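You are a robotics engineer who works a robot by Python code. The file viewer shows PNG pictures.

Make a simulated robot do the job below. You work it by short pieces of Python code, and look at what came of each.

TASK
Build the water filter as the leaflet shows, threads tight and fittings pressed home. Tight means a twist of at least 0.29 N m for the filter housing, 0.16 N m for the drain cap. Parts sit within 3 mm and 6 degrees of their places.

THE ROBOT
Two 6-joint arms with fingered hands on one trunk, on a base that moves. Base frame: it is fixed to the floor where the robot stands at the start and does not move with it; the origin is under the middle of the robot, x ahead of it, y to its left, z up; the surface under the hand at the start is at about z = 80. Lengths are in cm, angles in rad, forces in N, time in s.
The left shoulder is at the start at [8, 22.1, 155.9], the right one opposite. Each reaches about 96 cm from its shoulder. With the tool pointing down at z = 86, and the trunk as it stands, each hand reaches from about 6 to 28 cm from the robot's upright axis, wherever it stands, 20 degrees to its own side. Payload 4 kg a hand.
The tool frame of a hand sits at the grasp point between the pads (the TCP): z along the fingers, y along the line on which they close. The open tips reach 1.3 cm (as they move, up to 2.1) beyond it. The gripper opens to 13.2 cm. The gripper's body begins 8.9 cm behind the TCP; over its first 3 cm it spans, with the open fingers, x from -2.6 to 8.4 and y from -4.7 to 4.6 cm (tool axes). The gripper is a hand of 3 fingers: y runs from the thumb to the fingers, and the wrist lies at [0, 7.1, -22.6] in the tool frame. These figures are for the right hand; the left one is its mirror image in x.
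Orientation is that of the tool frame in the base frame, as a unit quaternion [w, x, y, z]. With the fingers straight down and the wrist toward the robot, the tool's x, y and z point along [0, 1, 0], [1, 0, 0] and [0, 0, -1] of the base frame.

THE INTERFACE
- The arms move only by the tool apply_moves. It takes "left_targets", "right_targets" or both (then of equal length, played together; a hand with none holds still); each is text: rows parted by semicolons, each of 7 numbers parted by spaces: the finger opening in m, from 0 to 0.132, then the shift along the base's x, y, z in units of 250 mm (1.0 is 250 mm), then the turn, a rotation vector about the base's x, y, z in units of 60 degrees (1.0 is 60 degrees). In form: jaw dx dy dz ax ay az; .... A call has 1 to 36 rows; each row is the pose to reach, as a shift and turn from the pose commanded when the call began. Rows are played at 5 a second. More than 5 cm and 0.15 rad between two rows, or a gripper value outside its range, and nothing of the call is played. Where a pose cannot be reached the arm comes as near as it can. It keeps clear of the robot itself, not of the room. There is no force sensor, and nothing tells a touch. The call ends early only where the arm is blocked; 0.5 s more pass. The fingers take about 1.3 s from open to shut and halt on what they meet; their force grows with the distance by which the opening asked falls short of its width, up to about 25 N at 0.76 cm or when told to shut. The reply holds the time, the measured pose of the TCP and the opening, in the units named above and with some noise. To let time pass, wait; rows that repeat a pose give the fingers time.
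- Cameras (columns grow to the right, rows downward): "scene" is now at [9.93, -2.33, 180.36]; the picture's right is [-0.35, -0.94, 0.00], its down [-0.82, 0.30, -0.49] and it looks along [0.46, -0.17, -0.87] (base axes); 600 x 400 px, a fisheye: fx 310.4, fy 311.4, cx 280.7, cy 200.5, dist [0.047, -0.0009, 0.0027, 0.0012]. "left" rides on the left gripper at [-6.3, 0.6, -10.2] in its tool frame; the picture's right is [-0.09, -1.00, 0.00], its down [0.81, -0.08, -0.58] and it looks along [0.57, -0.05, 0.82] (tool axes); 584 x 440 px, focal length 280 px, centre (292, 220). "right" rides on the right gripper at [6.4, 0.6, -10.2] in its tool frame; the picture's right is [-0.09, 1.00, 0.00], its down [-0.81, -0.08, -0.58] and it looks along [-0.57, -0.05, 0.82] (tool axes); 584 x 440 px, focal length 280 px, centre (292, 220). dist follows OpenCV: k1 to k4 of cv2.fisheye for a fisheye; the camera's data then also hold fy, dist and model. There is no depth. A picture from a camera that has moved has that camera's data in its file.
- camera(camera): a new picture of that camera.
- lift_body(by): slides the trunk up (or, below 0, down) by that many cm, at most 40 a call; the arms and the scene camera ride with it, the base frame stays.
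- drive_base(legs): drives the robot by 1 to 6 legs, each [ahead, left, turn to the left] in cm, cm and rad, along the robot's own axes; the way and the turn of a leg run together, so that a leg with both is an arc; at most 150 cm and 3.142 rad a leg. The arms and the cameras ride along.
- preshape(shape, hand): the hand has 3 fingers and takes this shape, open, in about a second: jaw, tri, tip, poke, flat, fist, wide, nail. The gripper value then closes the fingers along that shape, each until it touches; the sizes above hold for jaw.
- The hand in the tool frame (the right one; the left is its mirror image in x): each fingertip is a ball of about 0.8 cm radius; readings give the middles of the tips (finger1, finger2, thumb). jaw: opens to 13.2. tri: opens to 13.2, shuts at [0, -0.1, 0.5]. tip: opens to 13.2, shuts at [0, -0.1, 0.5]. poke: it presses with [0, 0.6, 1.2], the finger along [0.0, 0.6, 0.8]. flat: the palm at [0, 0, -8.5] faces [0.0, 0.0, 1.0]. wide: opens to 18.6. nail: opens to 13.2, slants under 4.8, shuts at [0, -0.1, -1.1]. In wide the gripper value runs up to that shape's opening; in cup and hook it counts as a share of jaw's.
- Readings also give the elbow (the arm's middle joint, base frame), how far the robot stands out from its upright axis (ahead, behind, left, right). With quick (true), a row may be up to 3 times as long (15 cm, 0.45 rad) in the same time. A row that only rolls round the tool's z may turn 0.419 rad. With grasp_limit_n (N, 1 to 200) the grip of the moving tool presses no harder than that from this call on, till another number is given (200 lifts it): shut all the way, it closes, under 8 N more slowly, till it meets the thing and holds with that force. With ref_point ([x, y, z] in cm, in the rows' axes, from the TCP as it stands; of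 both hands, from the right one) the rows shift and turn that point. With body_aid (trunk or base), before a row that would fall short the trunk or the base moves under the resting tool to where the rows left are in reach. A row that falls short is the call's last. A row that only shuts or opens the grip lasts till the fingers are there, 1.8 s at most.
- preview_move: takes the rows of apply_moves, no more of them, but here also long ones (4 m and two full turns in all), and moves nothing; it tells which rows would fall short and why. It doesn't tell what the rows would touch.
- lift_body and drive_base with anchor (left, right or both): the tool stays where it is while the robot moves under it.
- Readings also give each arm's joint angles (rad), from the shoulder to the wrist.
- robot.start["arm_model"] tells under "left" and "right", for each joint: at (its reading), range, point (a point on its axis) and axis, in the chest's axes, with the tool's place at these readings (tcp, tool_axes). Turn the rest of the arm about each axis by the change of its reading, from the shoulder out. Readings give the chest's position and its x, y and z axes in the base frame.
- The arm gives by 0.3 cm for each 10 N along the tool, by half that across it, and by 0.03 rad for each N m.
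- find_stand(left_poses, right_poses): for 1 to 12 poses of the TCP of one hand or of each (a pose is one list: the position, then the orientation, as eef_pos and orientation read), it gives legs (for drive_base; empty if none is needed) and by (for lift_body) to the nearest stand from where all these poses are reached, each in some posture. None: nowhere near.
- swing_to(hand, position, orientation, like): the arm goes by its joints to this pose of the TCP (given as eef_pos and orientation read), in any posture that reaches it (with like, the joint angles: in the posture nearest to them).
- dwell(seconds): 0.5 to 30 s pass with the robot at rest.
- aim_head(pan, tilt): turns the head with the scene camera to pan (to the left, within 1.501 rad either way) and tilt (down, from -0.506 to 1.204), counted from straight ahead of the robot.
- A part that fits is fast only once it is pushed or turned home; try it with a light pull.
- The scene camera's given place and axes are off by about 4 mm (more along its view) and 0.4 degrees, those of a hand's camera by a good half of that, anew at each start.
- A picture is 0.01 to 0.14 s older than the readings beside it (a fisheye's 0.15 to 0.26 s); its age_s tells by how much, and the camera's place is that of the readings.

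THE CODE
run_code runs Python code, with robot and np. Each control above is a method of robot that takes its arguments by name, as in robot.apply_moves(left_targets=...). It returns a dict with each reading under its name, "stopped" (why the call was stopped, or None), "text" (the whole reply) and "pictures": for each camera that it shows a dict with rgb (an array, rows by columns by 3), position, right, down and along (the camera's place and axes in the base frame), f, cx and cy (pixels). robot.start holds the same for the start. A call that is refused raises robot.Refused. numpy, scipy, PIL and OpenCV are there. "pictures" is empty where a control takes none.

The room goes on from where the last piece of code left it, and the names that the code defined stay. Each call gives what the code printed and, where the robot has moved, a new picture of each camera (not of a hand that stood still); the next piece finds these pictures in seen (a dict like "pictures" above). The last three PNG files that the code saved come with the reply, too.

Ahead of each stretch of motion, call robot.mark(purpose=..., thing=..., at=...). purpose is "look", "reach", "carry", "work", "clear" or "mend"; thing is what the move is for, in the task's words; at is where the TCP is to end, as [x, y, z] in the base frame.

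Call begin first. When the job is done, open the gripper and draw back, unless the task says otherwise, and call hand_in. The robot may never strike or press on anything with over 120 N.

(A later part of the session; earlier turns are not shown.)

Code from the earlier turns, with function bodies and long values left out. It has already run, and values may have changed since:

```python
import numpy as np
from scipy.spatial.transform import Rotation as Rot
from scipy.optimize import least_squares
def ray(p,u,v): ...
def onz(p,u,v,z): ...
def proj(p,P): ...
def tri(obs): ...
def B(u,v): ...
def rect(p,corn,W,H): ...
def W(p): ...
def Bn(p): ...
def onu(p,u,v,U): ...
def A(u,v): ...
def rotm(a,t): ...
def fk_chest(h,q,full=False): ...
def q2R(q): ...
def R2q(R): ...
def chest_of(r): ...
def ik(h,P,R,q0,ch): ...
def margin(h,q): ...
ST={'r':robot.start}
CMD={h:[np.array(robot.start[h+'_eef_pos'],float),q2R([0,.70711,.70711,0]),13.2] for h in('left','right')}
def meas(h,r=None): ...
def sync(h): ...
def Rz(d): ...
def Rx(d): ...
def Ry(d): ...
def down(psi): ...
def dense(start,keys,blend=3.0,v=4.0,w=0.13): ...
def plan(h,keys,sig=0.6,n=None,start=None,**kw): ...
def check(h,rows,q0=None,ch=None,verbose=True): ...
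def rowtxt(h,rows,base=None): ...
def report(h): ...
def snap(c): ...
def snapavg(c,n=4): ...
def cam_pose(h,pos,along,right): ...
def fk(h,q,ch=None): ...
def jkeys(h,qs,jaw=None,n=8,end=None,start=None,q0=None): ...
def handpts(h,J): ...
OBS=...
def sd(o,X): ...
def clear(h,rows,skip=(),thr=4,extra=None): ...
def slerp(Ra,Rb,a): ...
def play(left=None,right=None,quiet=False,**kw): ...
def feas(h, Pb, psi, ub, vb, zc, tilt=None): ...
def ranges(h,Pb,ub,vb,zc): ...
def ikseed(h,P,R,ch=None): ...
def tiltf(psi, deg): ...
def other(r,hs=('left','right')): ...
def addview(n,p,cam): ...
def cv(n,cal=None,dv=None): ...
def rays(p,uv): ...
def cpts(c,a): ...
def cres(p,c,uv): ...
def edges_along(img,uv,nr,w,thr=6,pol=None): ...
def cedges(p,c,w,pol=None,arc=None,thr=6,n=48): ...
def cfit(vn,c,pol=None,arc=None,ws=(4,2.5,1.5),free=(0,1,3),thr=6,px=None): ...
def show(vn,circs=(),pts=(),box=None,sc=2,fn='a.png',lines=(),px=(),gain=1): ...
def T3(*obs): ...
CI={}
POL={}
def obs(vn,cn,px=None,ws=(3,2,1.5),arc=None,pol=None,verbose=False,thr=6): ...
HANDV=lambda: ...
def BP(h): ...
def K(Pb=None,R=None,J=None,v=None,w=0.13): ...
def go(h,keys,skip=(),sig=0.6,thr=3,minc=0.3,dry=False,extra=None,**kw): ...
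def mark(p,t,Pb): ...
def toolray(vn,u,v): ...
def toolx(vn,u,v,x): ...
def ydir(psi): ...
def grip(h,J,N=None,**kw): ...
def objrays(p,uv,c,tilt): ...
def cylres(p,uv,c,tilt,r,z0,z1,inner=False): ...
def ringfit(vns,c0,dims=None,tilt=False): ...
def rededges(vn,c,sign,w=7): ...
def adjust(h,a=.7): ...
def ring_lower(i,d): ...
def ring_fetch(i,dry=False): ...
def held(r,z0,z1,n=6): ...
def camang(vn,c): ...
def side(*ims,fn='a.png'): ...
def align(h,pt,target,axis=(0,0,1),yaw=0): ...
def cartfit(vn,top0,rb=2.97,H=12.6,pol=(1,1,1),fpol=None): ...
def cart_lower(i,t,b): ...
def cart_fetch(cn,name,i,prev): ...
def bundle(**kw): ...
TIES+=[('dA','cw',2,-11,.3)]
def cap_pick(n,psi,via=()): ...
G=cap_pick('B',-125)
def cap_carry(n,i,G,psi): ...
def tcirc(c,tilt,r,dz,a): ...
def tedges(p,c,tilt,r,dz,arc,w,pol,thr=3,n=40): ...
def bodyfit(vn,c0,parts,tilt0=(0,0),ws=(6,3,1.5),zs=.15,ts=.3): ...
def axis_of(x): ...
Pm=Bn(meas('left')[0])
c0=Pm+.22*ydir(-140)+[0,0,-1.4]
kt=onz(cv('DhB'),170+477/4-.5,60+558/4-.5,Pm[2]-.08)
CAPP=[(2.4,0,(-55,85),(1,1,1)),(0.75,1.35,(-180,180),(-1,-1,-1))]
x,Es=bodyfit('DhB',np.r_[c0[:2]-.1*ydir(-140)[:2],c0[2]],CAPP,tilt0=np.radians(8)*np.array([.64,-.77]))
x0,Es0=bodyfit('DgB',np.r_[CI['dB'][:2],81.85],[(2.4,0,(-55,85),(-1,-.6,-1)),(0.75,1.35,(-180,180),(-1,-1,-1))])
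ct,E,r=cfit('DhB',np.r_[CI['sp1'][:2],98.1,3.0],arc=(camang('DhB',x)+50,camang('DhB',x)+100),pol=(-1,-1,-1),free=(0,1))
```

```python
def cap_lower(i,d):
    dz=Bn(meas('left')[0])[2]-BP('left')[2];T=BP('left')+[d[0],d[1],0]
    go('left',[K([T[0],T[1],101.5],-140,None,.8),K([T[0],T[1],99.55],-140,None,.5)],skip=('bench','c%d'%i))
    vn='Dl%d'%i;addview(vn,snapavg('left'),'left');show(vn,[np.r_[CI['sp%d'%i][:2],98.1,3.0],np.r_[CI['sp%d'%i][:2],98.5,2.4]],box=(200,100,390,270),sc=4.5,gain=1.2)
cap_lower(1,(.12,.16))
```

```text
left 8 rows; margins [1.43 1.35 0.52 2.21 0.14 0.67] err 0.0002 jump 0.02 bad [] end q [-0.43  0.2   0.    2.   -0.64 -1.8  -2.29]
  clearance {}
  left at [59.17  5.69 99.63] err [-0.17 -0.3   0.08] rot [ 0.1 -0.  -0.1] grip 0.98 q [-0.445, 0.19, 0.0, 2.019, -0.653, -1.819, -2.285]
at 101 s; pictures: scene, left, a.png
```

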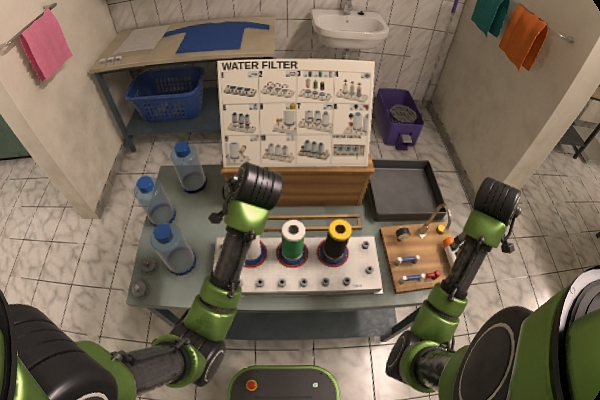

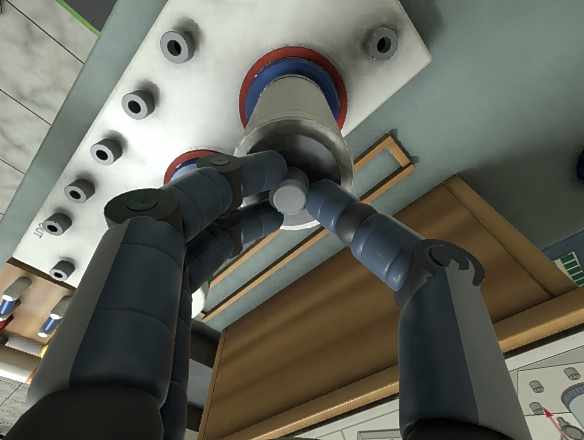

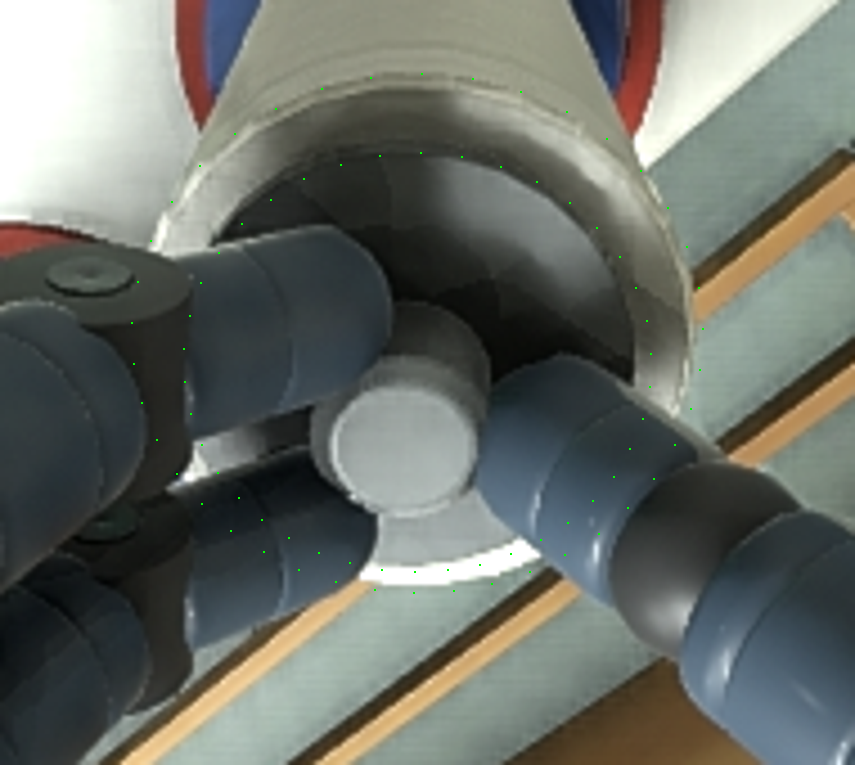

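```python
def nudge(h,d,n=2,J=None,**kw):
    P,R,J0=CMD[h];return play(**{h:[(P+W(d)*(i+1)/n,R,J0 if J is None else J) for i in range(n)]},**kw)
mark('work','cartridge cap',BP('left')+[0,0,-.35])
nudge('left',[0,0,-.35])
addview('Dp1',snapavg('left'),'left');show('Dp1',[np.r_[CI['sp1'][:2],98.1,3.0],np.r_[CI['sp1'][:2],98.5,2.4]],box=(200,100,390,270),sc=4.5,gain=1.2)
```

```text
left at [59.21  5.69 99.59] err [-0.13 -0.3   0.39] rot [ 0.1 -0.  -0.1] grip 1.03 q [-0.443, 0.192, 0.0, 2.014, -0.651, -1.815, -2.283]
at 102 s; pictures: scene, a.png
```

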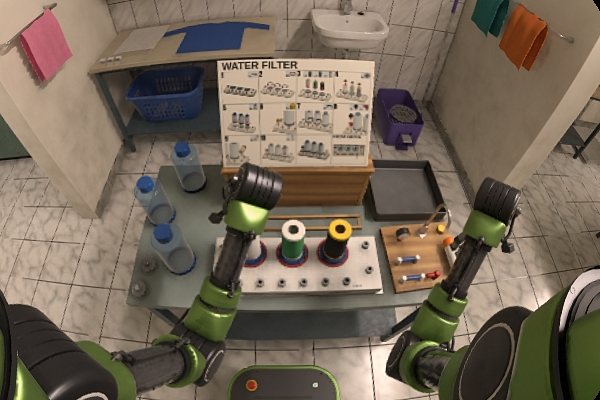

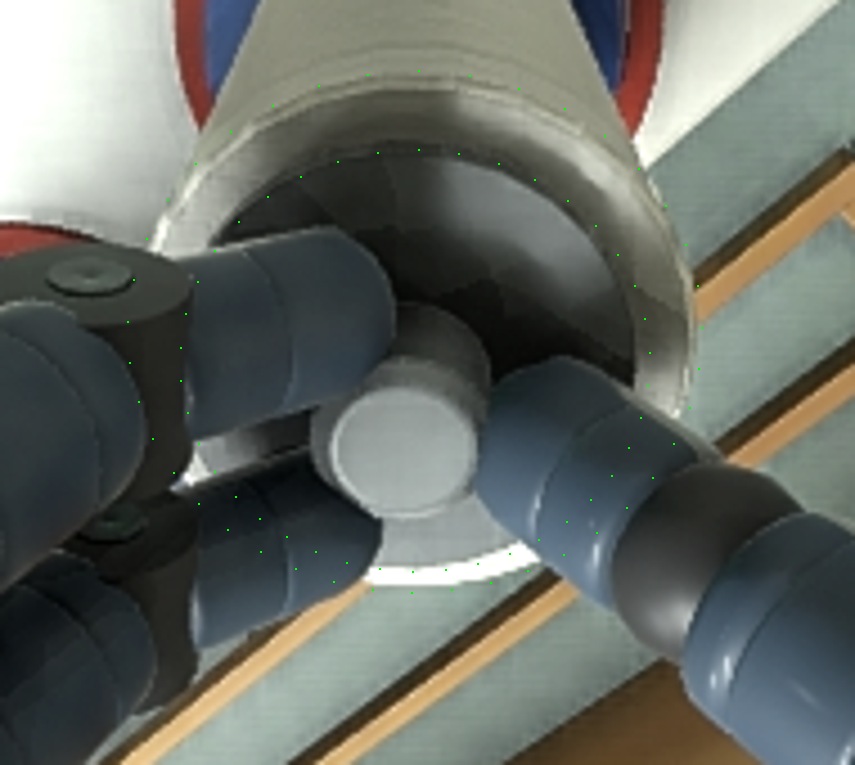

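```python
def cap_release(i):
    S=BP('left');mark('clear','cartridge cap',S+[0,0,4])
    play(left=[(W(S+[0,0,.35]),CMD['left'][1],3.4)],quiet=True)
    OBS['c%dk'%i]=('cyl',*CI['sp%d'%i][:2],1,98,99.7);return S
S=cap_release(1)
c=CI['dA']
G=cap_pick('A',-125,via=[K(S+[0,0,3.8],-140,3.4,2),K([52,18,103.5],-135),K([48,34,100],-125),K([c[0],c[1],91],-125)])
def cap_carry(n,i,G,psi):
    h=CI['sp%d'%i];T=np.array([h[0],h[1],102.4])-0.36*ydir(-140)+[-.05,.1,0];mark('carry','cartridge cap',T-[0,0,3])
    go('left',[K(G+[0,0,3],psi,None,2),K([49,36,98],psi),K([49,22,102.5],-135),K([T[0]-6,T[1]+6,103],-140),K(T,-140,None,2.5)],skip=('bench',),extra=np.array([(0,0,1.5,2.4)]),minc=0)
    vn='Dh'+n;addview(vn,snapavg('left'),'left')
    x=np.r_[CI['sp%d'%i][:2],98.1,3.0];a=camang(vn,x)
    ct,E,r=cfit(vn,x,arc=(a-45,a+100),free=(0,1),ws=(4,2,1.5));Pm=Bn(meas('left')[0])
    kt,E2,r2=cfit(vn,np.r_[Pm[:2]+.4*ydir(-140)[:2],Pm[2]-.08,.72],pol=(-1,-1,-1),free=(0,1),thr=2,ws=(5,2,1.5))
    print('cartridge',ct,r,'knob',kt,r2)
    show(vn,[ct,kt],box=(200,80,390,260),sc=4.5,gain=1.2);return ct[:2]-kt[:2]
if G is not None:d=cap_carry('A',2,G,-125);print(d)
```

```text
left 19 rows; margins [1.33 0.96 0.16 2.21 0.11 0.28] err 0.0001 jump 0.13 bad [] end q [ 0.53 -0.19  0.    1.93 -0.31 -1.11 -2.66]
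  clearance {'c1': (0.6, 0, 0), 'c1k': (0.5, 0, 0)}
  left at [47.8  39.82 83.38] err [-0.02 -0.25  0.18] rot [ 0.3  0.2 -0. ] grip 3.34 q [0.525, -0.202, 0.0, 1.951, -0.314, -1.117, -2.656]
(array([47.643, 39.937, 81.945,  2.437]), np.float64(0.2967345005388058))
  left at [47.77 39.8  83.37] err [-0.05 -0.27  0.17] rot [ 0.3  0.2 -0. ] grip 0.93 q [0.525, -0.204, 0.0, 1.951, -0.316, -1.117, -2.655]
[[-1.26, 1.4, 0.46], [1.2, 1.24, 0.47], [-0.05, -1.13, 0.44]]
left 20 rows; margins [1.2  0.97 0.13 2.11 0.02 0.32] err 0.0002 jump 0.13 bad [] end q [-0.66  0.38  0.    1.82 -0.74 -1.93 -2.14]
  clearance {'hs1': (2.8, 7, 19), 'c1': (2.6, 13, 19), 'c2': (0.3, 19, 19)}
  left at [ 59.14  -6.27 102.52] err [-0.09 -0.26  0.12] rot [0.4 0.  0.2] grip 0.99 q [-0.677, 0.377, 0.0, 1.838, -0.752, -1.946, -2.14]
cartridge [58.925 -6.17  98.1    3.   ] 0.2978156804336494 knob [ 58.827  -6.524 102.44    0.72 ] 0.378674548910218
[0.097 0.354]
at 113 s; pictures: scene, left, a.png
```

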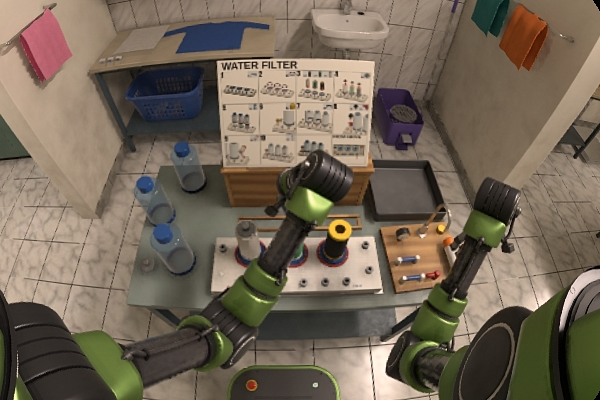

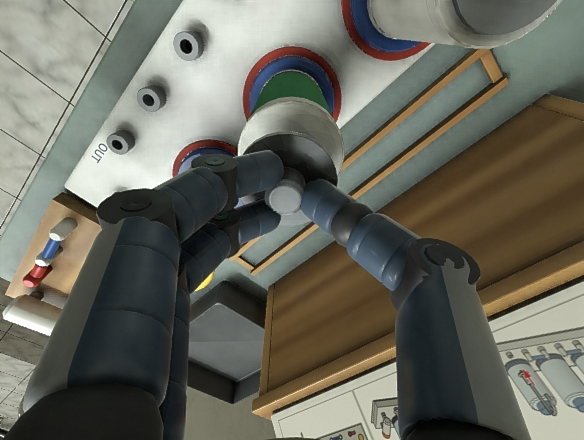

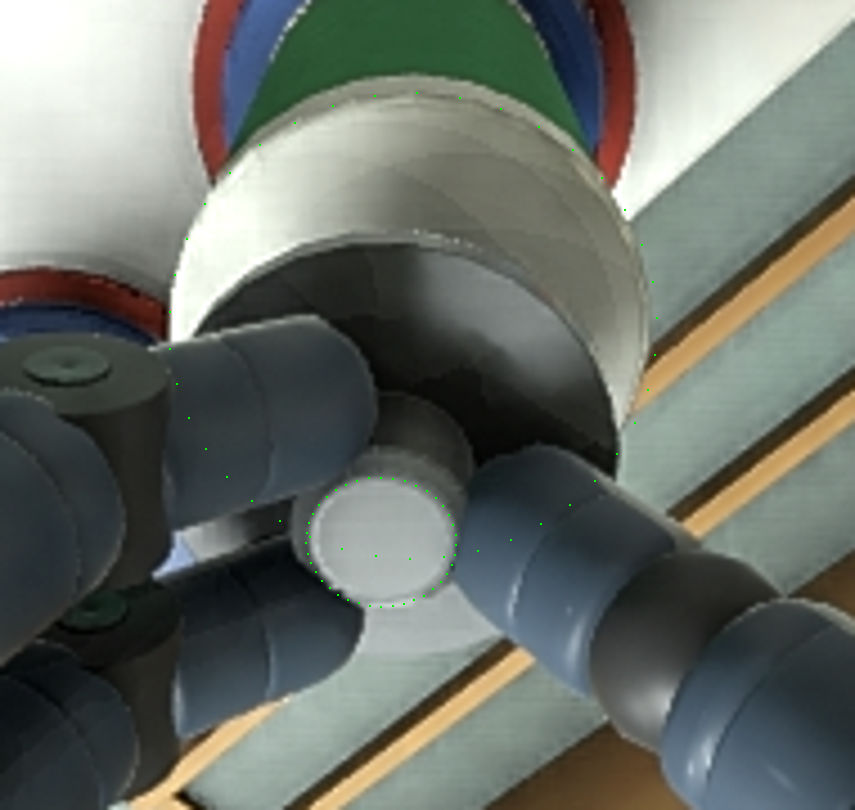

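```python
def cap_lower(i,d,z=99.35):
    T=BP('left')+[d[0],d[1],0]
    go('left',[K([T[0],T[1],101.6],-140,None,.6),K([T[0],T[1],z],-140,None,.5)],skip=('bench','c%d'%i))
    vn='Dl%d'%i;addview(vn,snapavg('left'),'left');show(vn,[np.r_[CI['sp%d'%i][:2],98.1,3.0],np.r_[CI['sp%d'%i][:2],98.5,2.4]],box=(200,100,390,270),sc=4,gain=1.2)
cap_lower(2,(.05,.3))
```

```text
left 8 rows; margins [1.21 1.49 0.74 2.13 0.08 0.86] err 0.0001 jump 0.02 bad [] end q [-0.66  0.34  0.    1.79 -0.72 -1.87 -2.09]
  clearance {}
  left at [59.19 -6.   99.74] err [-0.09 -0.3   0.39] rot [ 0.3 -0.1  0.2] grip 1.01 q [-0.674, 0.339, 0.0, 1.803, -0.733, -1.887, -2.087]
at 115 s; pictures: scene, left, a.png
```

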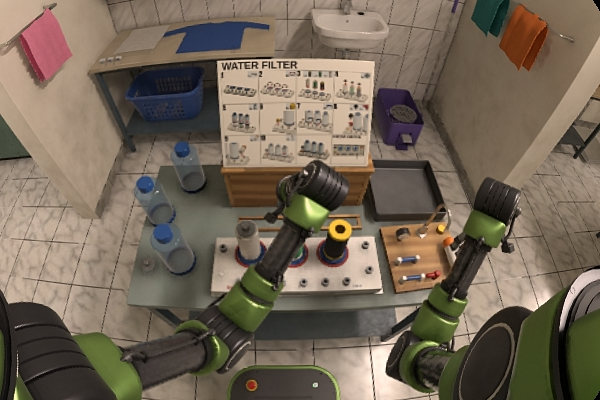

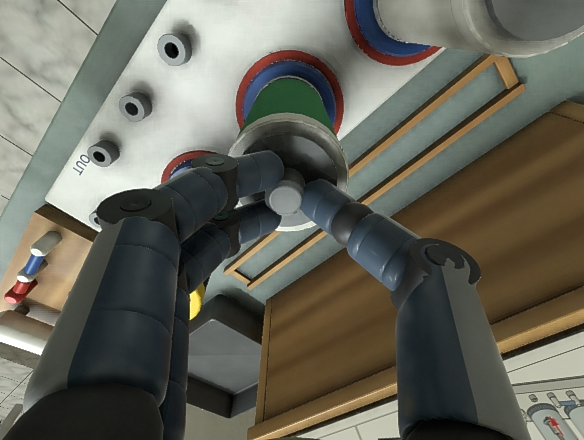

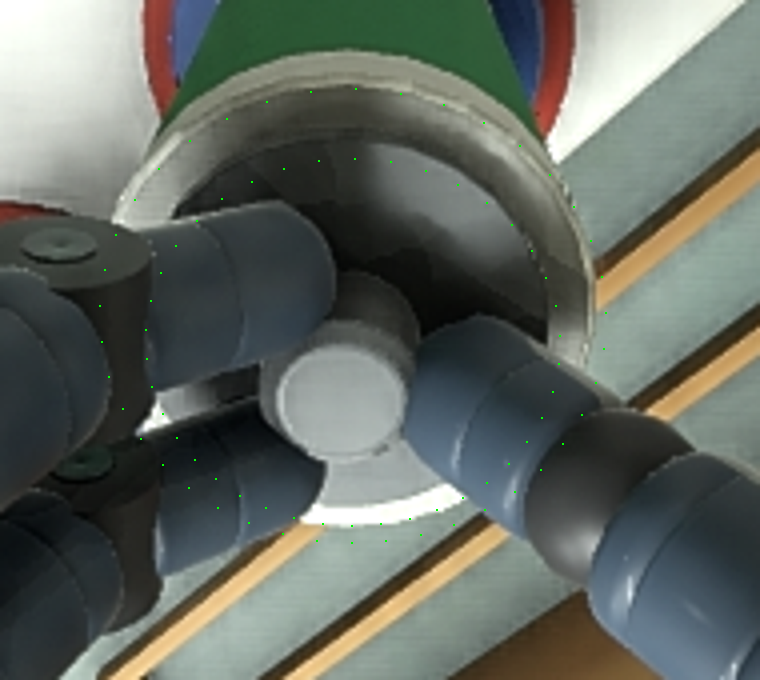

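```python
S=cap_release(2)
c=CI['dC'];CMD['left'][0]=CMD['left'][0]+W([-.05,-.22,.1])
G=cap_pick('C',-133,via=[K(S+[0,0,3.6],-142,3.4,2),K([53,8,103.3],-142),K([51,28,103],-137),K([53,38.5,98],-133),K([c[0],c[1]+.3,91],-133)])
def cap_carry(n,i,G,psi,pp=-146):
    h=CI['sp%d'%i];T=np.array([h[0],h[1],102.3])-0.4*ydir(pp);mark('carry','cartridge cap',T-[0,0,3])
    go('left',[K(G+[0,0,3],psi,None,2),K([52,38.5,96],psi),K([49,26,102.5],-140),K([50,4,103],pp),K([T[0]-5,T[1]+5,103],pp),K(T,pp,None,2.5)],skip=('bench',),extra=np.array([(0,0,1.5,2.3)]),minc=0)
    vn='Dh'+n;addview(vn,snapavg('left'),'left')
    x=np.r_[CI['sp%d'%i][:2],98.1,2.96];a=camang(vn,x)
    ct,E,r=cfit(vn,x,arc=(a-45,a+100),free=(0,1),ws=(4,2,1.5));Pm=Bn(meas('left')[0])
    kt,E2,r2=cfit(vn,np.r_[Pm[:2]+.4*ydir(pp)[:2],Pm[2]-.08,.69],pol=(-1,-1,-1),free=(0,1),thr=2,ws=(5,2,1.5))
    print('cartridge',ct,r,'knob',kt,r2)
    show(vn,[ct,kt],box=(200,80,390,260),sc=4.5,gain=1.2);return ct[:2]-kt[:2]
if G is not None:d=cap_carry('C',3,G,-133);print(d)
```

```text
left 22 rows; margins [1.21 1.12 0.16 2.14 0.07 0.19] err 0.0000 jump 0.13 bad [] end q [ 0.41 -0.02  0.    1.77 -0.29 -1.11 -2.68]
  clearance {'c2': (0.8, 0, 0), 'c2k': (0.4, 0, 0), 'c1k': (2.3, 4, 8), 'hs1': (1.6, 21, 17)}
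  left at [56.16 38.84 83.2 ] err [0.14 0.17 0.  ] rot [0.2 0.2 0.2] grip 3.5 q [0.414, -0.03, 0.0, 1.778, -0.297, -1.112, -2.683]
(array([55.934, 38.55 , 81.944,  2.428]), np.float64(0.3010187838502567))
  left at [56.15 38.84 83.21] err [0.13 0.17 0.01] rot [0.2 0.1 0.2] grip 2.5 q [0.414, -0.03, 0.0, 1.778, -0.297, -1.112, -2.683]
[[-1.21, 1.19, 0.44], [1.11, 2.14, 0.5], [-0.02, -2.4, 0.35]]
left 23 rows; margins [1.03 1.05 0.11 2.1  0.02 0.2 ] err 0.0001 jump 0.14 bad [] end q [-0.84  0.57  0.    1.51 -0.73 -1.87 -2.  ]
  clearance {'hs1': (1.9, 0, 17), 'c2': (2.4, 17, 19), 'c3': (0.3, 22, 19)}
  left at [ 59.26 -18.28 102.26] err [-0.04 -0.18 -0.04] rot [ 0.2 -0.1  0. ] grip 0.26 q [-0.843, 0.555, 0.0, 1.534, -0.738, -1.885, -2.009]
cartridge [ 58.846 -18.372  98.1     2.96 ] 0.3223474351297049 knob [ 58.821 -18.388 102.18    0.69 ] 0.3543128206675576
[0.026 0.016]
at 128 s; pictures: scene, left, a.png
```

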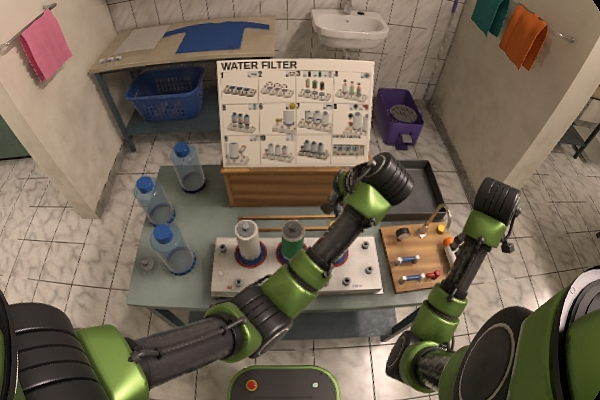

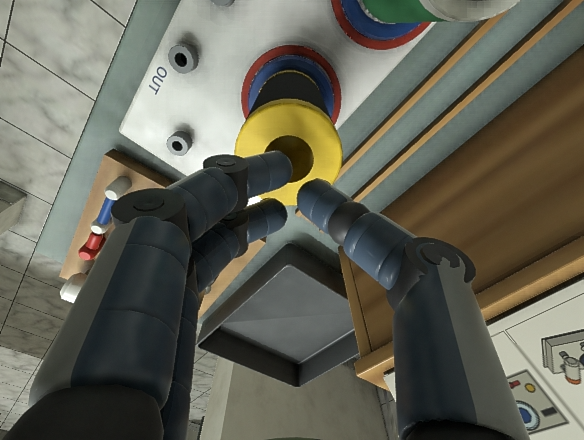

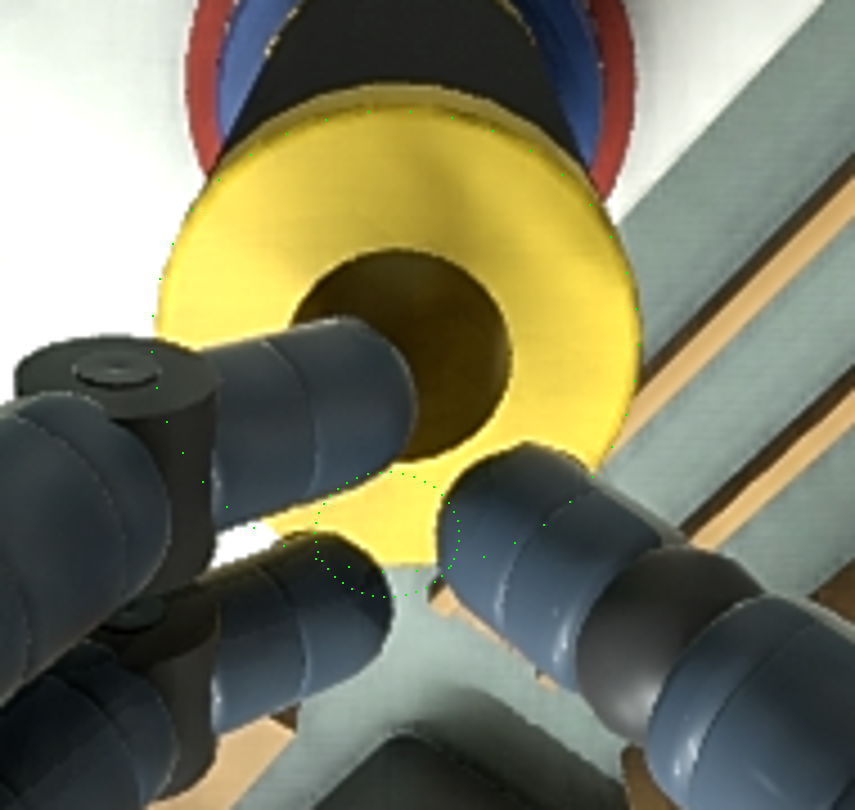

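```python
c=CI['dC'];mark('mend','cartridge cap',[c[0],c[1],83.4])
go('left',[K([54,-10,102.8],-146,3.4),K([52,8,103],-144),K([51,28,103],-137),K([53,38.5,98],-133),K([c[0],c[1]+.3,91],-133),K([c[0],c[1],87],-133,3.4,2.5)],minc=0)
addview('D2',snapavg('left'),'left');x=cfit('D2',c,pol=(-1,-.6,-1),thr=2,ws=(8,4,2,1.5));print(x[::2])
print(cfit('D2',np.r_[x[0][:2],83.17,.72],pol=(-1,-1,-1),free=(0,1),thr=2,ws=(2,1.5))[::2])
show('D2',[x[0]],box=(200,80,390,260),sc=4,gain=1.4)
```

```text
left 21 rows; margins [1.04 1.12 0.16 2.11 0.03 0.19] err 0.0000 jump 0.14 bad [] end q [ 0.41 -0.02  0.    1.87 -0.28 -1.21 -2.72]
  clearance {'c3': (2.8, 0, 0), 'c2k': (2.5, 3, 8), 'hs1': (2.1, 20, 2)}
  left at [55.78 38.54 86.92] err [-0.09  0.03 -0.08] rot [ 0.3 -0.1 -0.1] grip 3.36 q [0.412, -0.03, 0.0, 1.883, -0.283, -1.208, -2.714]
(array([56.017, 38.878, 81.944,  2.344]), np.float64(0.2401181613115079))
(array([55.979, 38.832, 83.17 ,  0.72 ]), np.float64(0.3384511501647445))
at 132 s; pictures: scene, left, a.png
```

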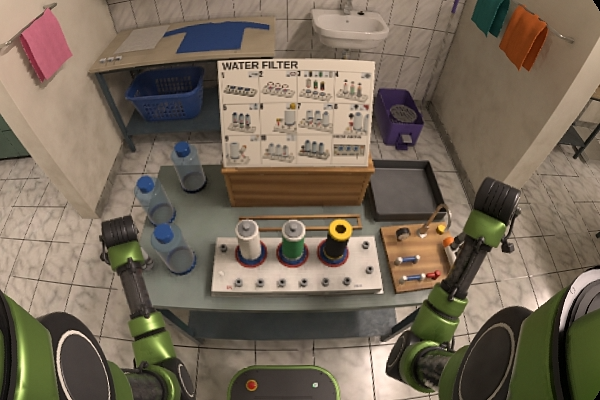

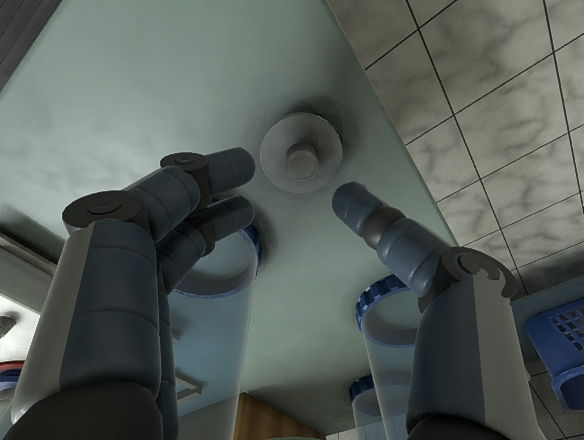

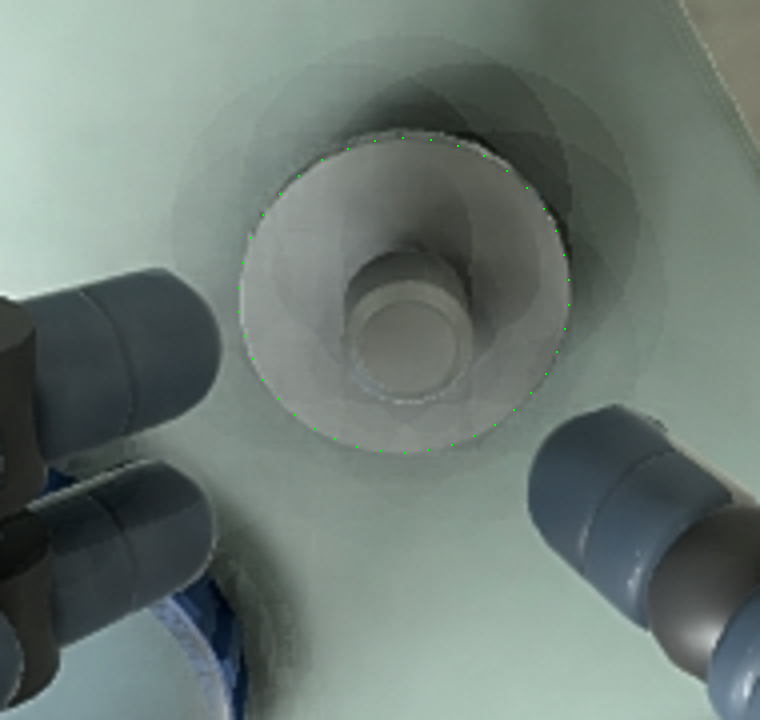

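```python
CI['dC'][:2]=[55.98,38.83];c=CI['dC']
G=np.array([c[0],c[1],83.45])-0.22*ydir(-133)
go('left',[K(G+[0,0,2],-133,3.0,2),K(G,-133,3.0,1)],skip=('bench',))
grip('left',0.3,N=8);print(ST['r']['left_fingertips'])
if .6<ST['r']['left_grip_width']<1.4:
    d=cap_carry('C',3,G,-133);print(d)
```

```text
left 5 rows; margins [1.45 1.14 0.71 2.57 0.81 0.29] err 0.0000 jump 0.03 bad [] end q [ 0.42 -0.02  0.    1.76 -0.29 -1.11 -2.69]
  clearance {'hs1': (1.9, 4, 17)}
  left at [56.02 39.06 83.5 ] err [-0.11  0.07  0.05] rot [ 0.3 -0.1  0.1] grip 2.93 q [0.422, -0.03, 0.0, 1.784, -0.29, -1.108, -2.693]
  left at [56.01 39.05 83.5 ] err [-0.12  0.06  0.05] rot [ 0.3 -0.1 -0.1] grip 1.2 q [0.422, -0.031, 0.0, 1.784, -0.29, -1.108, -2.693]
[[-1.21, 1.35, 0.5], [1.16, 1.55, 0.49], [-0.03, -1.44, 0.35]]
left 23 rows; margins [1.03 1.05 0.11 2.1  0.02 0.19] err 0.0002 jump 0.14 bad [] end q [-0.83  0.56  0.    1.52 -0.73 -1.87 -2.01]
  clearance {'hs1': (2.1, 6, 19), 'c2': (2.4, 17, 19), 'c3': (0.3, 22, 19)}
  left at [ 59.3  -18.06 102.2 ] err [ 0.01  0.04 -0.1 ] rot [ 0.4  0.  -0.1] grip 1.06 q [-0.841, 0.555, 0.0, 1.534, -0.738, -1.883, -2.014]
cartridge [ 58.818 -18.166  98.1     2.96 ] 0.3797913497147994 knob [ 59.024 -18.454 102.12    0.69 ] 0.2838259225381446
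[-0.206  0.288]
at 140 s; pictures: scene, left, a.png
```

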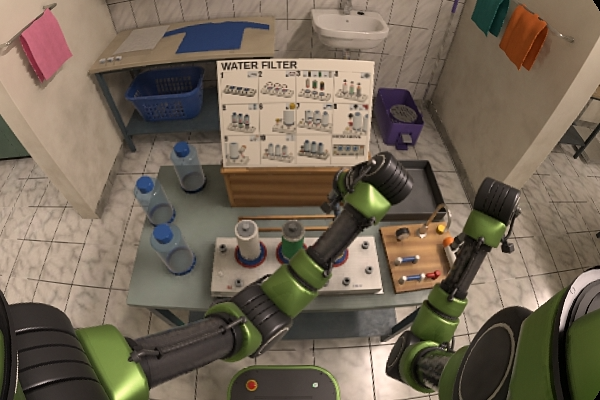

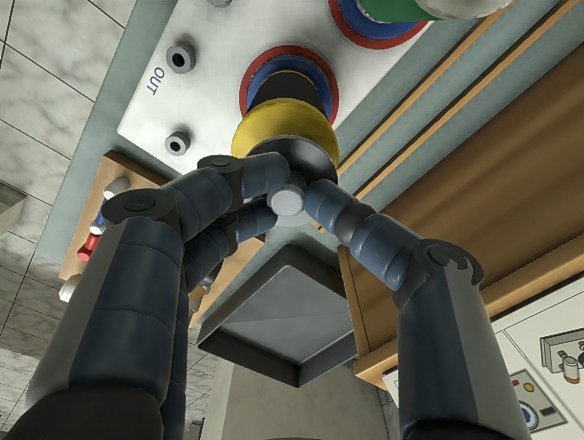

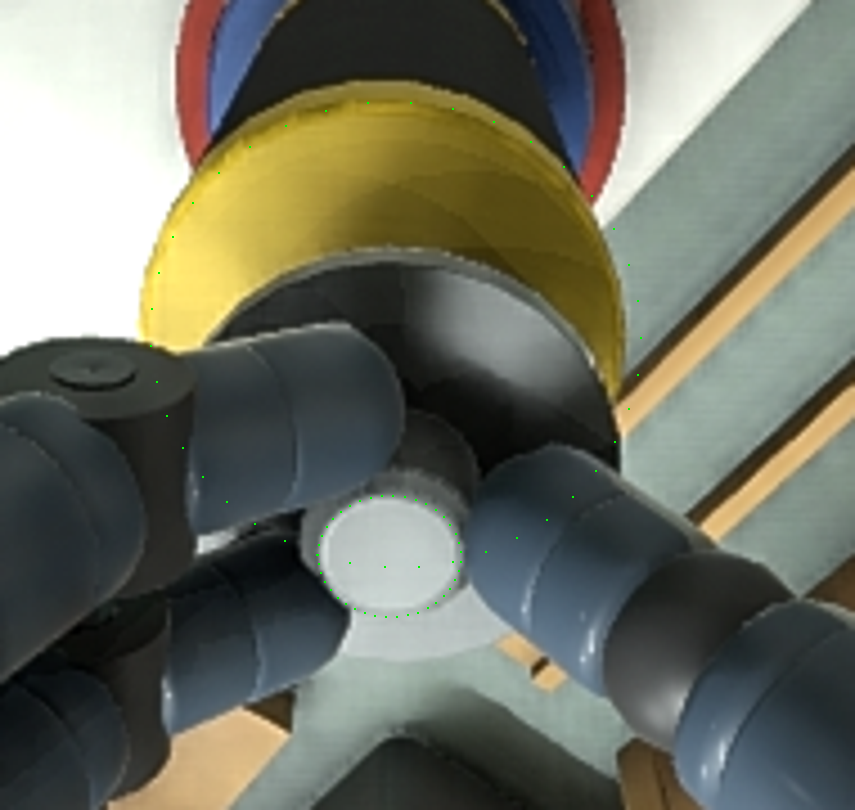

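```python
def silpts(p,c,tilt,r,z0,z1,arc,n=60):
    a=np.radians(np.linspace(*arc,n));Rt=Rot.from_rotvec([tilt[0],tilt[1],0]).as_matrix();o=(p['position']-c)@Rt
    near=(o[0]*np.cos(a)+o[1]*np.sin(a))>r
    uv=np.where(near[:,None],proj(p,tcirc(c,tilt,r,z0,a)),proj(p,tcirc(c,tilt,r,z1,a)))
    uv2=np.where(near[:,None],proj(p,tcirc(c,tilt,r,z0,a+.01)),proj(p,tcirc(c,tilt,r,z1,a+.01)))
    tg=uv2-uv;nr=np.c_[tg[:,1],-tg[:,0]];nr/=np.linalg.norm(nr,axis=1)[:,None]
    nr*=np.sign(((uv-proj(p,tcirc(c,tilt,0,z1,a)))*nr).sum(1))[:,None];return uv,nr
def silfit(vn,c,r,z0,z1,arcs,pol,ws=(6,3,1.5),free=(0,1),thr=3,tilt=(0,0)):
    p=cv(vn);c=np.array(c,float);a0=camang(vn,c);free=list(free)
    for w in ws:
        E=np.concatenate([edges_along(p['img'],*silpts(p,c,tilt,r,z0,z1,(a0+a,a0+b),max(8,int((b-a)/4))),w,thr,pol) for a,b in arcs])
        def f(x):
            cc=c.copy();cc[free]=x;return cylres(p,E,cc,tilt,r,z0,z1)
        s=least_squares(f,c[free],loss='cauchy',f_scale=.4);c[free]=s.x
    print(' sil',vn,np.round(c,2),len(E),'med',np.round(np.median(np.abs(s.fun)),2));return c,E
c1,E1=silfit('DhC',[58.7,-18.25,98.1],3.0,-.7,-.1,[(-75,95)],(-1,-1,1))
c2,E2=silfit('DhC',[59.05,-18.5,100.55],2.4,-.3,0,[(-50,70)],(1,1,-1))
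show('DhC',px=[E1,E2],circs=[np.r_[c1,3],np.r_[c2,2.4]],box=(200,80,390,260),sc=4.5,gain=1.2)
```

```text
sil DhC [ 58.68 -18.24  98.1 ] 33 med 0.28
 sil DhC [ 59.01 -18.46 100.55] 22 med 0.21
at 140 s; pictures: a.png
```

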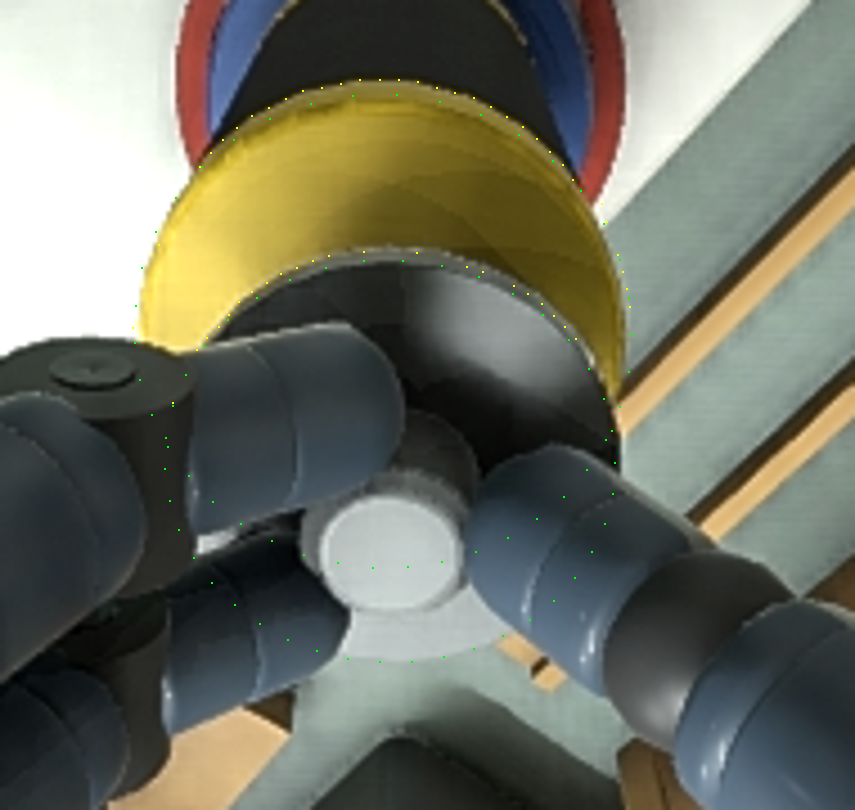

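```python
T=BP('left')+[-.24,.14,0]
go('left',[K([T[0],T[1],101.7],-146,None,.5),K([T[0],T[1],99.45],-146,None,.5)],skip=('bench','c3'))
addview('Dl3',snapavg('left'),'left');show('Dl3',[np.r_[CI['sp3'][:2],98.1,3.0]],box=(200,100,390,270),sc=4,gain=1.2)
```

```text
left 8 rows; margins [1.03 1.61 1.04 2.13 0.13 0.99] err 0.0001 jump 0.01 bad [] end q [-0.83  0.52  0.    1.49 -0.72 -1.83 -1.96]
  clearance {}
  left at [ 59.02 -18.07  99.6 ] err [-0.03 -0.11  0.15] rot [ 0.2 -0.1 -0. ] grip 1.0 q [-0.843, 0.522, 0.0, 1.51, -0.726, -1.84, -1.97]
at 142 s; pictures: scene, left, a.png
```

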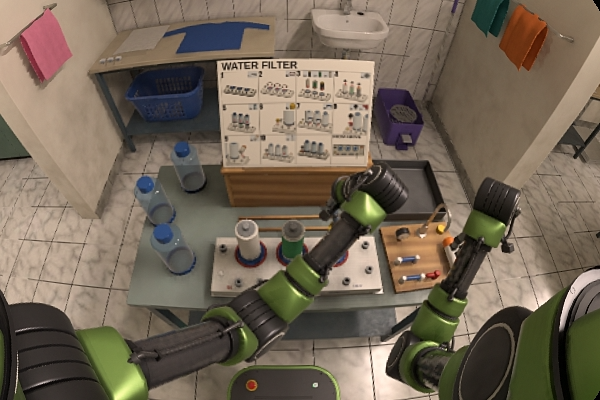

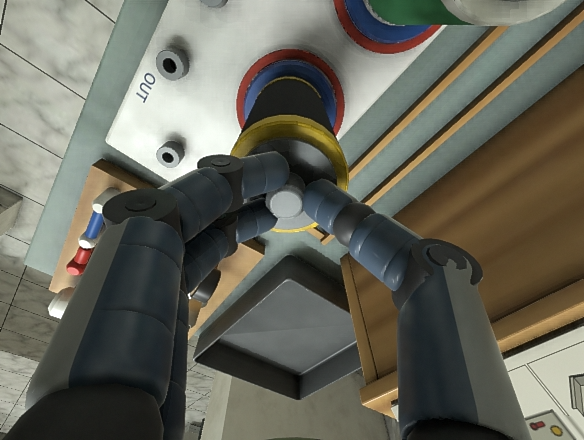

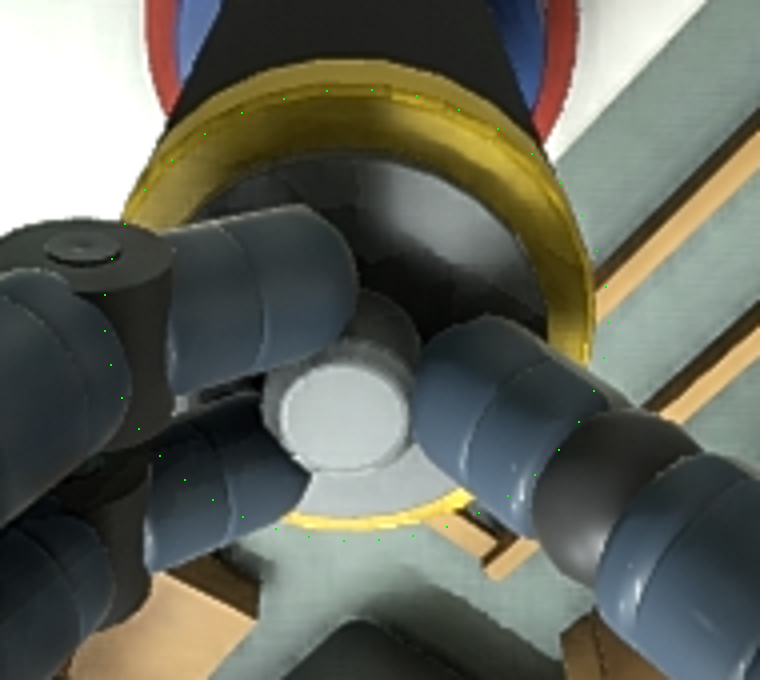

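```python
S=cap_release(3)
go('left',[K(S+[0,0,3.6],-148,4.5,2)],minc=0)
addview('Dr3',snapavg('left'),'left')
mark('reach','filter housing',[89.3,28.5,98])
go('left',[K([64,-4,105],-152,6),K([73,20,107],-156,6.8),K([84,28,106],-158,6.8),K([89.2,28.5,103.5],-158,6.8,2.5)],minc=0)
addview('H1',snapavg('left'),'left')
side(show('Dr3',[np.r_[CI['sp3'][:2],98.1,3.0]],box=(200,80,390,260),sc=4,gain=1.2,fn=None),show('H1',box=(200,20,390,260),sc=4,gain=1.3,fn=None))
```

```text
left 4 rows; margins [1.03 1.61 1.01 2.14 0.13 0.95] err 0.0001 jump 0.03 bad [] end q [-0.83  0.55  0.    1.56 -0.72 -1.88 -2.05]
  clearance {'c3': (0.7, 0, 0), 'c3k': (0.6, 0, 0)}
  left at [ 59.02 -18.04 103.  ] err [-0.03 -0.08 -0.05] rot [0.  0.  0.2] grip 4.53 q [-0.841, 0.55, 0.0, 1.569, -0.731, -1.887, -2.053]
left 18 rows; margins [1.05 1.25 0.7  2.14 0.13 0.12] err 0.0000 jump 0.16 bad [] end q [ 0.11  0.91  0.    0.9  -0.19 -1.15 -2.85]
  clearance {'c3k': (2.3, 0, 0)}
  left at [ 88.96  28.59 103.57] err [-0.24  0.09  0.07] rot [-0.1  0.3  0.2] grip 6.69 q [0.117, 0.894, 0.0, 0.953, -0.19, -1.176, -2.852]
at 148 s; pictures: scene, left, a.png
```

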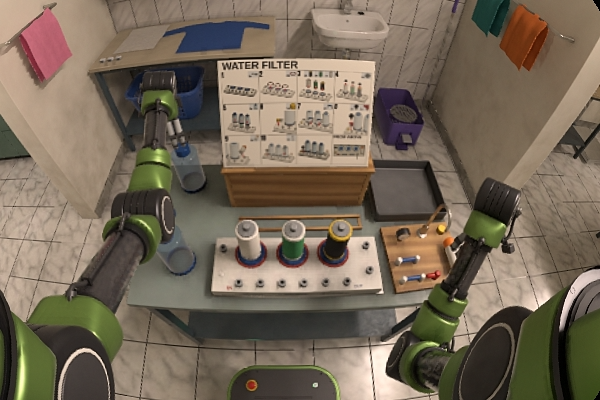

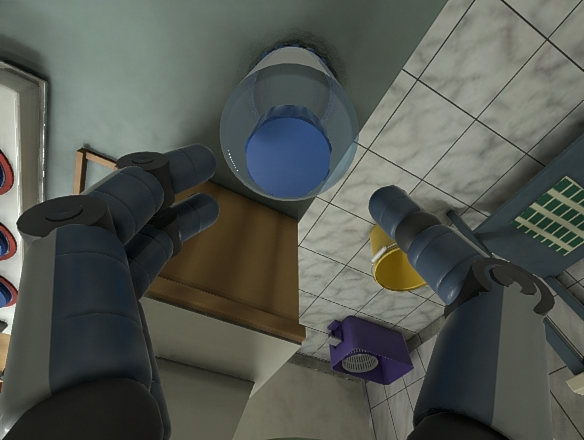

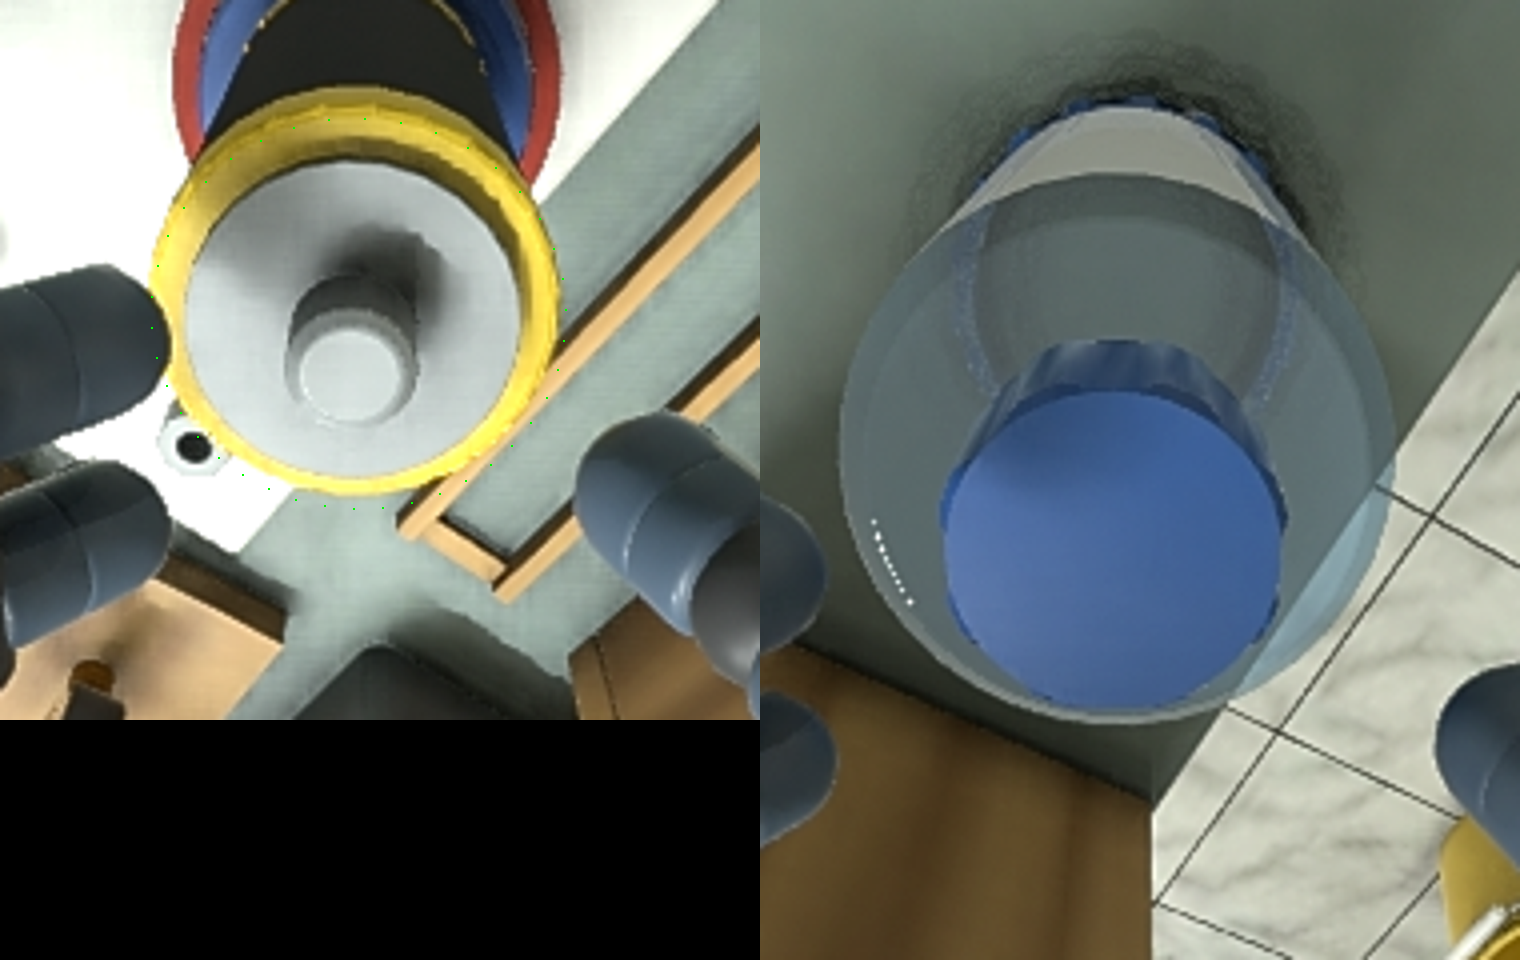

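```python
X,e=T3(('H1',288,158),('VL2',394,418));print(X,e)
CI['k3']=np.r_[X,2.3];POL['k3']=(-.5,-.5,-1)
obs('H1','k3',ws=(5,3,1.5),verbose=True);obs('VL2','k3',ws=(3,2,1.5),verbose=True);obs('VL1','k3',ws=(3,2,1.5),verbose=True)
CI['k1']=np.array([58.1,27.9,X[2],2.3]);POL['k1']=POL['k3'];obs('VL2','k1',ws=(5,3,1.5),verbose=True)
CI['k2']=np.array([74.8,38.2,X[2],2.3]);POL['k2']=POL['k3'];obs('VL2','k2',px=(420,352),ws=(5,3,1.5),verbose=True)
TIES+=[('k3',b,j,0,.02) for b in('k1','k2') for j in(2,3)]
bundle(verbose=['k1','k2','k3'])
k=CI['k3'];a=camang('H1',k)
print('knob foot',cfit('H1',np.r_[k[:2],k[2]-2.4,k[3]+.05],pol=(.3,0,-1),arc=(a-30,a+30),free=(2,),ws=(6,3,2),thr=2)[::2])
print('shoulder',cfit('H1',np.r_[k[:2],96,4.4],arc=(a-100,a+100),free=(2,3),ws=(8,3,2),thr=2)[::2])
print('collar',cfit('H1',np.r_[k[:2],81.3,4.7],arc=(a-40,a+40),free=(3,),ws=(3,2),thr=2)[::2])
c=CI['k1'];print('hs1 collar',cfit('D1',np.r_[c[:2],80,4.7],arc=(camang('D1',c)-40,camang('D1',c)+40),free=(3,),ws=(4,2),thr=2)[::2],cfit('D1',np.r_[c[:2],81.4,4.4],arc=(camang('D1',c)-40,camang('D1',c)+40),free=(2,),ws=(4,2),thr=2)[::2])
```

```text
[88.79  28.493 98.404] [array([-0.,  0.]), array([ 0., -0.])]
H1 k3 [88.85 28.35 98.4   2.44] 37 0.2
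VL2 k3 [88.79 28.49 98.4   2.3 ] 5 9
reject VL2 k3 [88.79 28.49 98.4   2.3 ] 5 9
VL1 k3 [88.79 28.49 98.4   2.3 ] 5 9
reject VL1 k3 [88.79 28.49 98.4   2.3 ] 5 9
VL2 k1 [58.4  27.37 98.4   2.46] 33 0.2
VL2 k2 [75.72 37.26 98.4   2.46] 18 0.32
right [-0.28 -0.1   0.03] [-0.2   0.07  0.03] sd [0.04 0.09 0.13] [0.06 0.06 0.06]
left [-0.21  0.12 -0.01] [ 0.06  0.16 -0.32] sd [0.06 0.1  0.14] [0.08 0.09 0.08]
  k1 [58.28 27.5  98.55  2.42] sd [0.6  0.65 0.7 ] 1
  k2 [75.45 37.31 98.55  2.42] sd [1.36 0.22 0.7 ] 1
  k3 [88.82 28.4  98.55  2.42] sd [0.15 0.28 0.7 ] 1
worst [(0.29, ('V2', 'r1')), (0.28, ('VL2', 'k2')), (0.27, ('R0', 'r3')), (0.25, ('VL2', 'dB'))]
knob foot (array([88.824, 28.403, 95.477,  2.469]), np.float64(0.31958107291144616))
shoulder (array([88.824, 28.403, 95.365,  4.622]), np.float64(0.23998183437570408))
collar (array([88.824, 28.403, 81.3  ,  4.655]), np.float64(0.28993777582238706))
hs1 collar (array([58.278, 27.503, 80.   ,  4.943]), np.float64(0.29007426907487577)) (array([58.278, 27.503, 81.364,  4.4  ]), np.float64(0.3759124424081069))
at 148 s; pictures: none, as the robot has not moved
```

```python
adjust('left');k=CI['k3'];G=np.array([k[0],k[1],97.3])-0.12*ydir(-158)
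go('left',[K(G+[0,0,3],-158,6.6,2.2),K(G,-158,6.6,1.3)],skip=('hs3','hs3k'))
addview('H2',snapavg('left'),'left');print(obs('H2','k3',ws=(8,3,1.5),verbose=True))
grip('left',2.5,N=20);print(ST['r']['left_fingertips'])
addview('H3',snapavg('left'),'left')
def lift(by,**kw):
    z0=ST['r']['chest position'][2];m0={h:meas(h)[0] for h in CMD};r=robot.lift_body(by=by,**kw);ST['r']=r
    for h in CMD:CMD[h][0]=CMD[h][0]+(meas(h)[0]-m0[h])
    other(r)
if 3.4<ST['r']['left_grip_width']<4.8:
    h=CI['sp3'];mark('carry','filter housing',[h[0],h[1],102.5])
    lift(15.5);OBS.pop('hs3');OBS.pop('hs3k')
    addview('H4',snapavg('left'),'left')
    side(show('H2',box=(170,20,420,300),sc=2.5,gain=1.3,fn=None),show('H3',box=(170,20,420,300),sc=2.5,gain=1.3,fn=None),show('H4',box=(170,20,420,300),sc=2.5,gain=1.3,fn=None))
```

```text
left 6 rows; margins [1.75 1.27 0.76 2.65 0.86 0.16] err 0.0001 jump 0.04 bad [] end q [ 0.11  0.88  0.    0.79 -0.21 -1.   -2.81]
  clearance {}
  left at [89.09 28.48 97.77] err [0.15 0.03 0.47] rot [-0.1  0.3  0.2] grip 6.65 q [0.113, 0.88, 0.0, 0.81, -0.206, -1.025, -2.815]
H2 k3 [88.74 28.16 98.55  2.47] 37 0.22
[88.736 28.157 98.552  2.465]
  left at [88.93 28.42 97.7 ] err [-0.   -0.03  0.4 ] rot [-0.2  0.2  0. ] grip 4.98 q [0.115, 0.876, 0.0, 0.815, -0.204, -1.026, -2.815]
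[[-1.12, 2.72, 0.47], [1.23, 2.87, 0.54], [-0.01, -3.88, 0.45]]
at 151 s; pictures: scene, left
```

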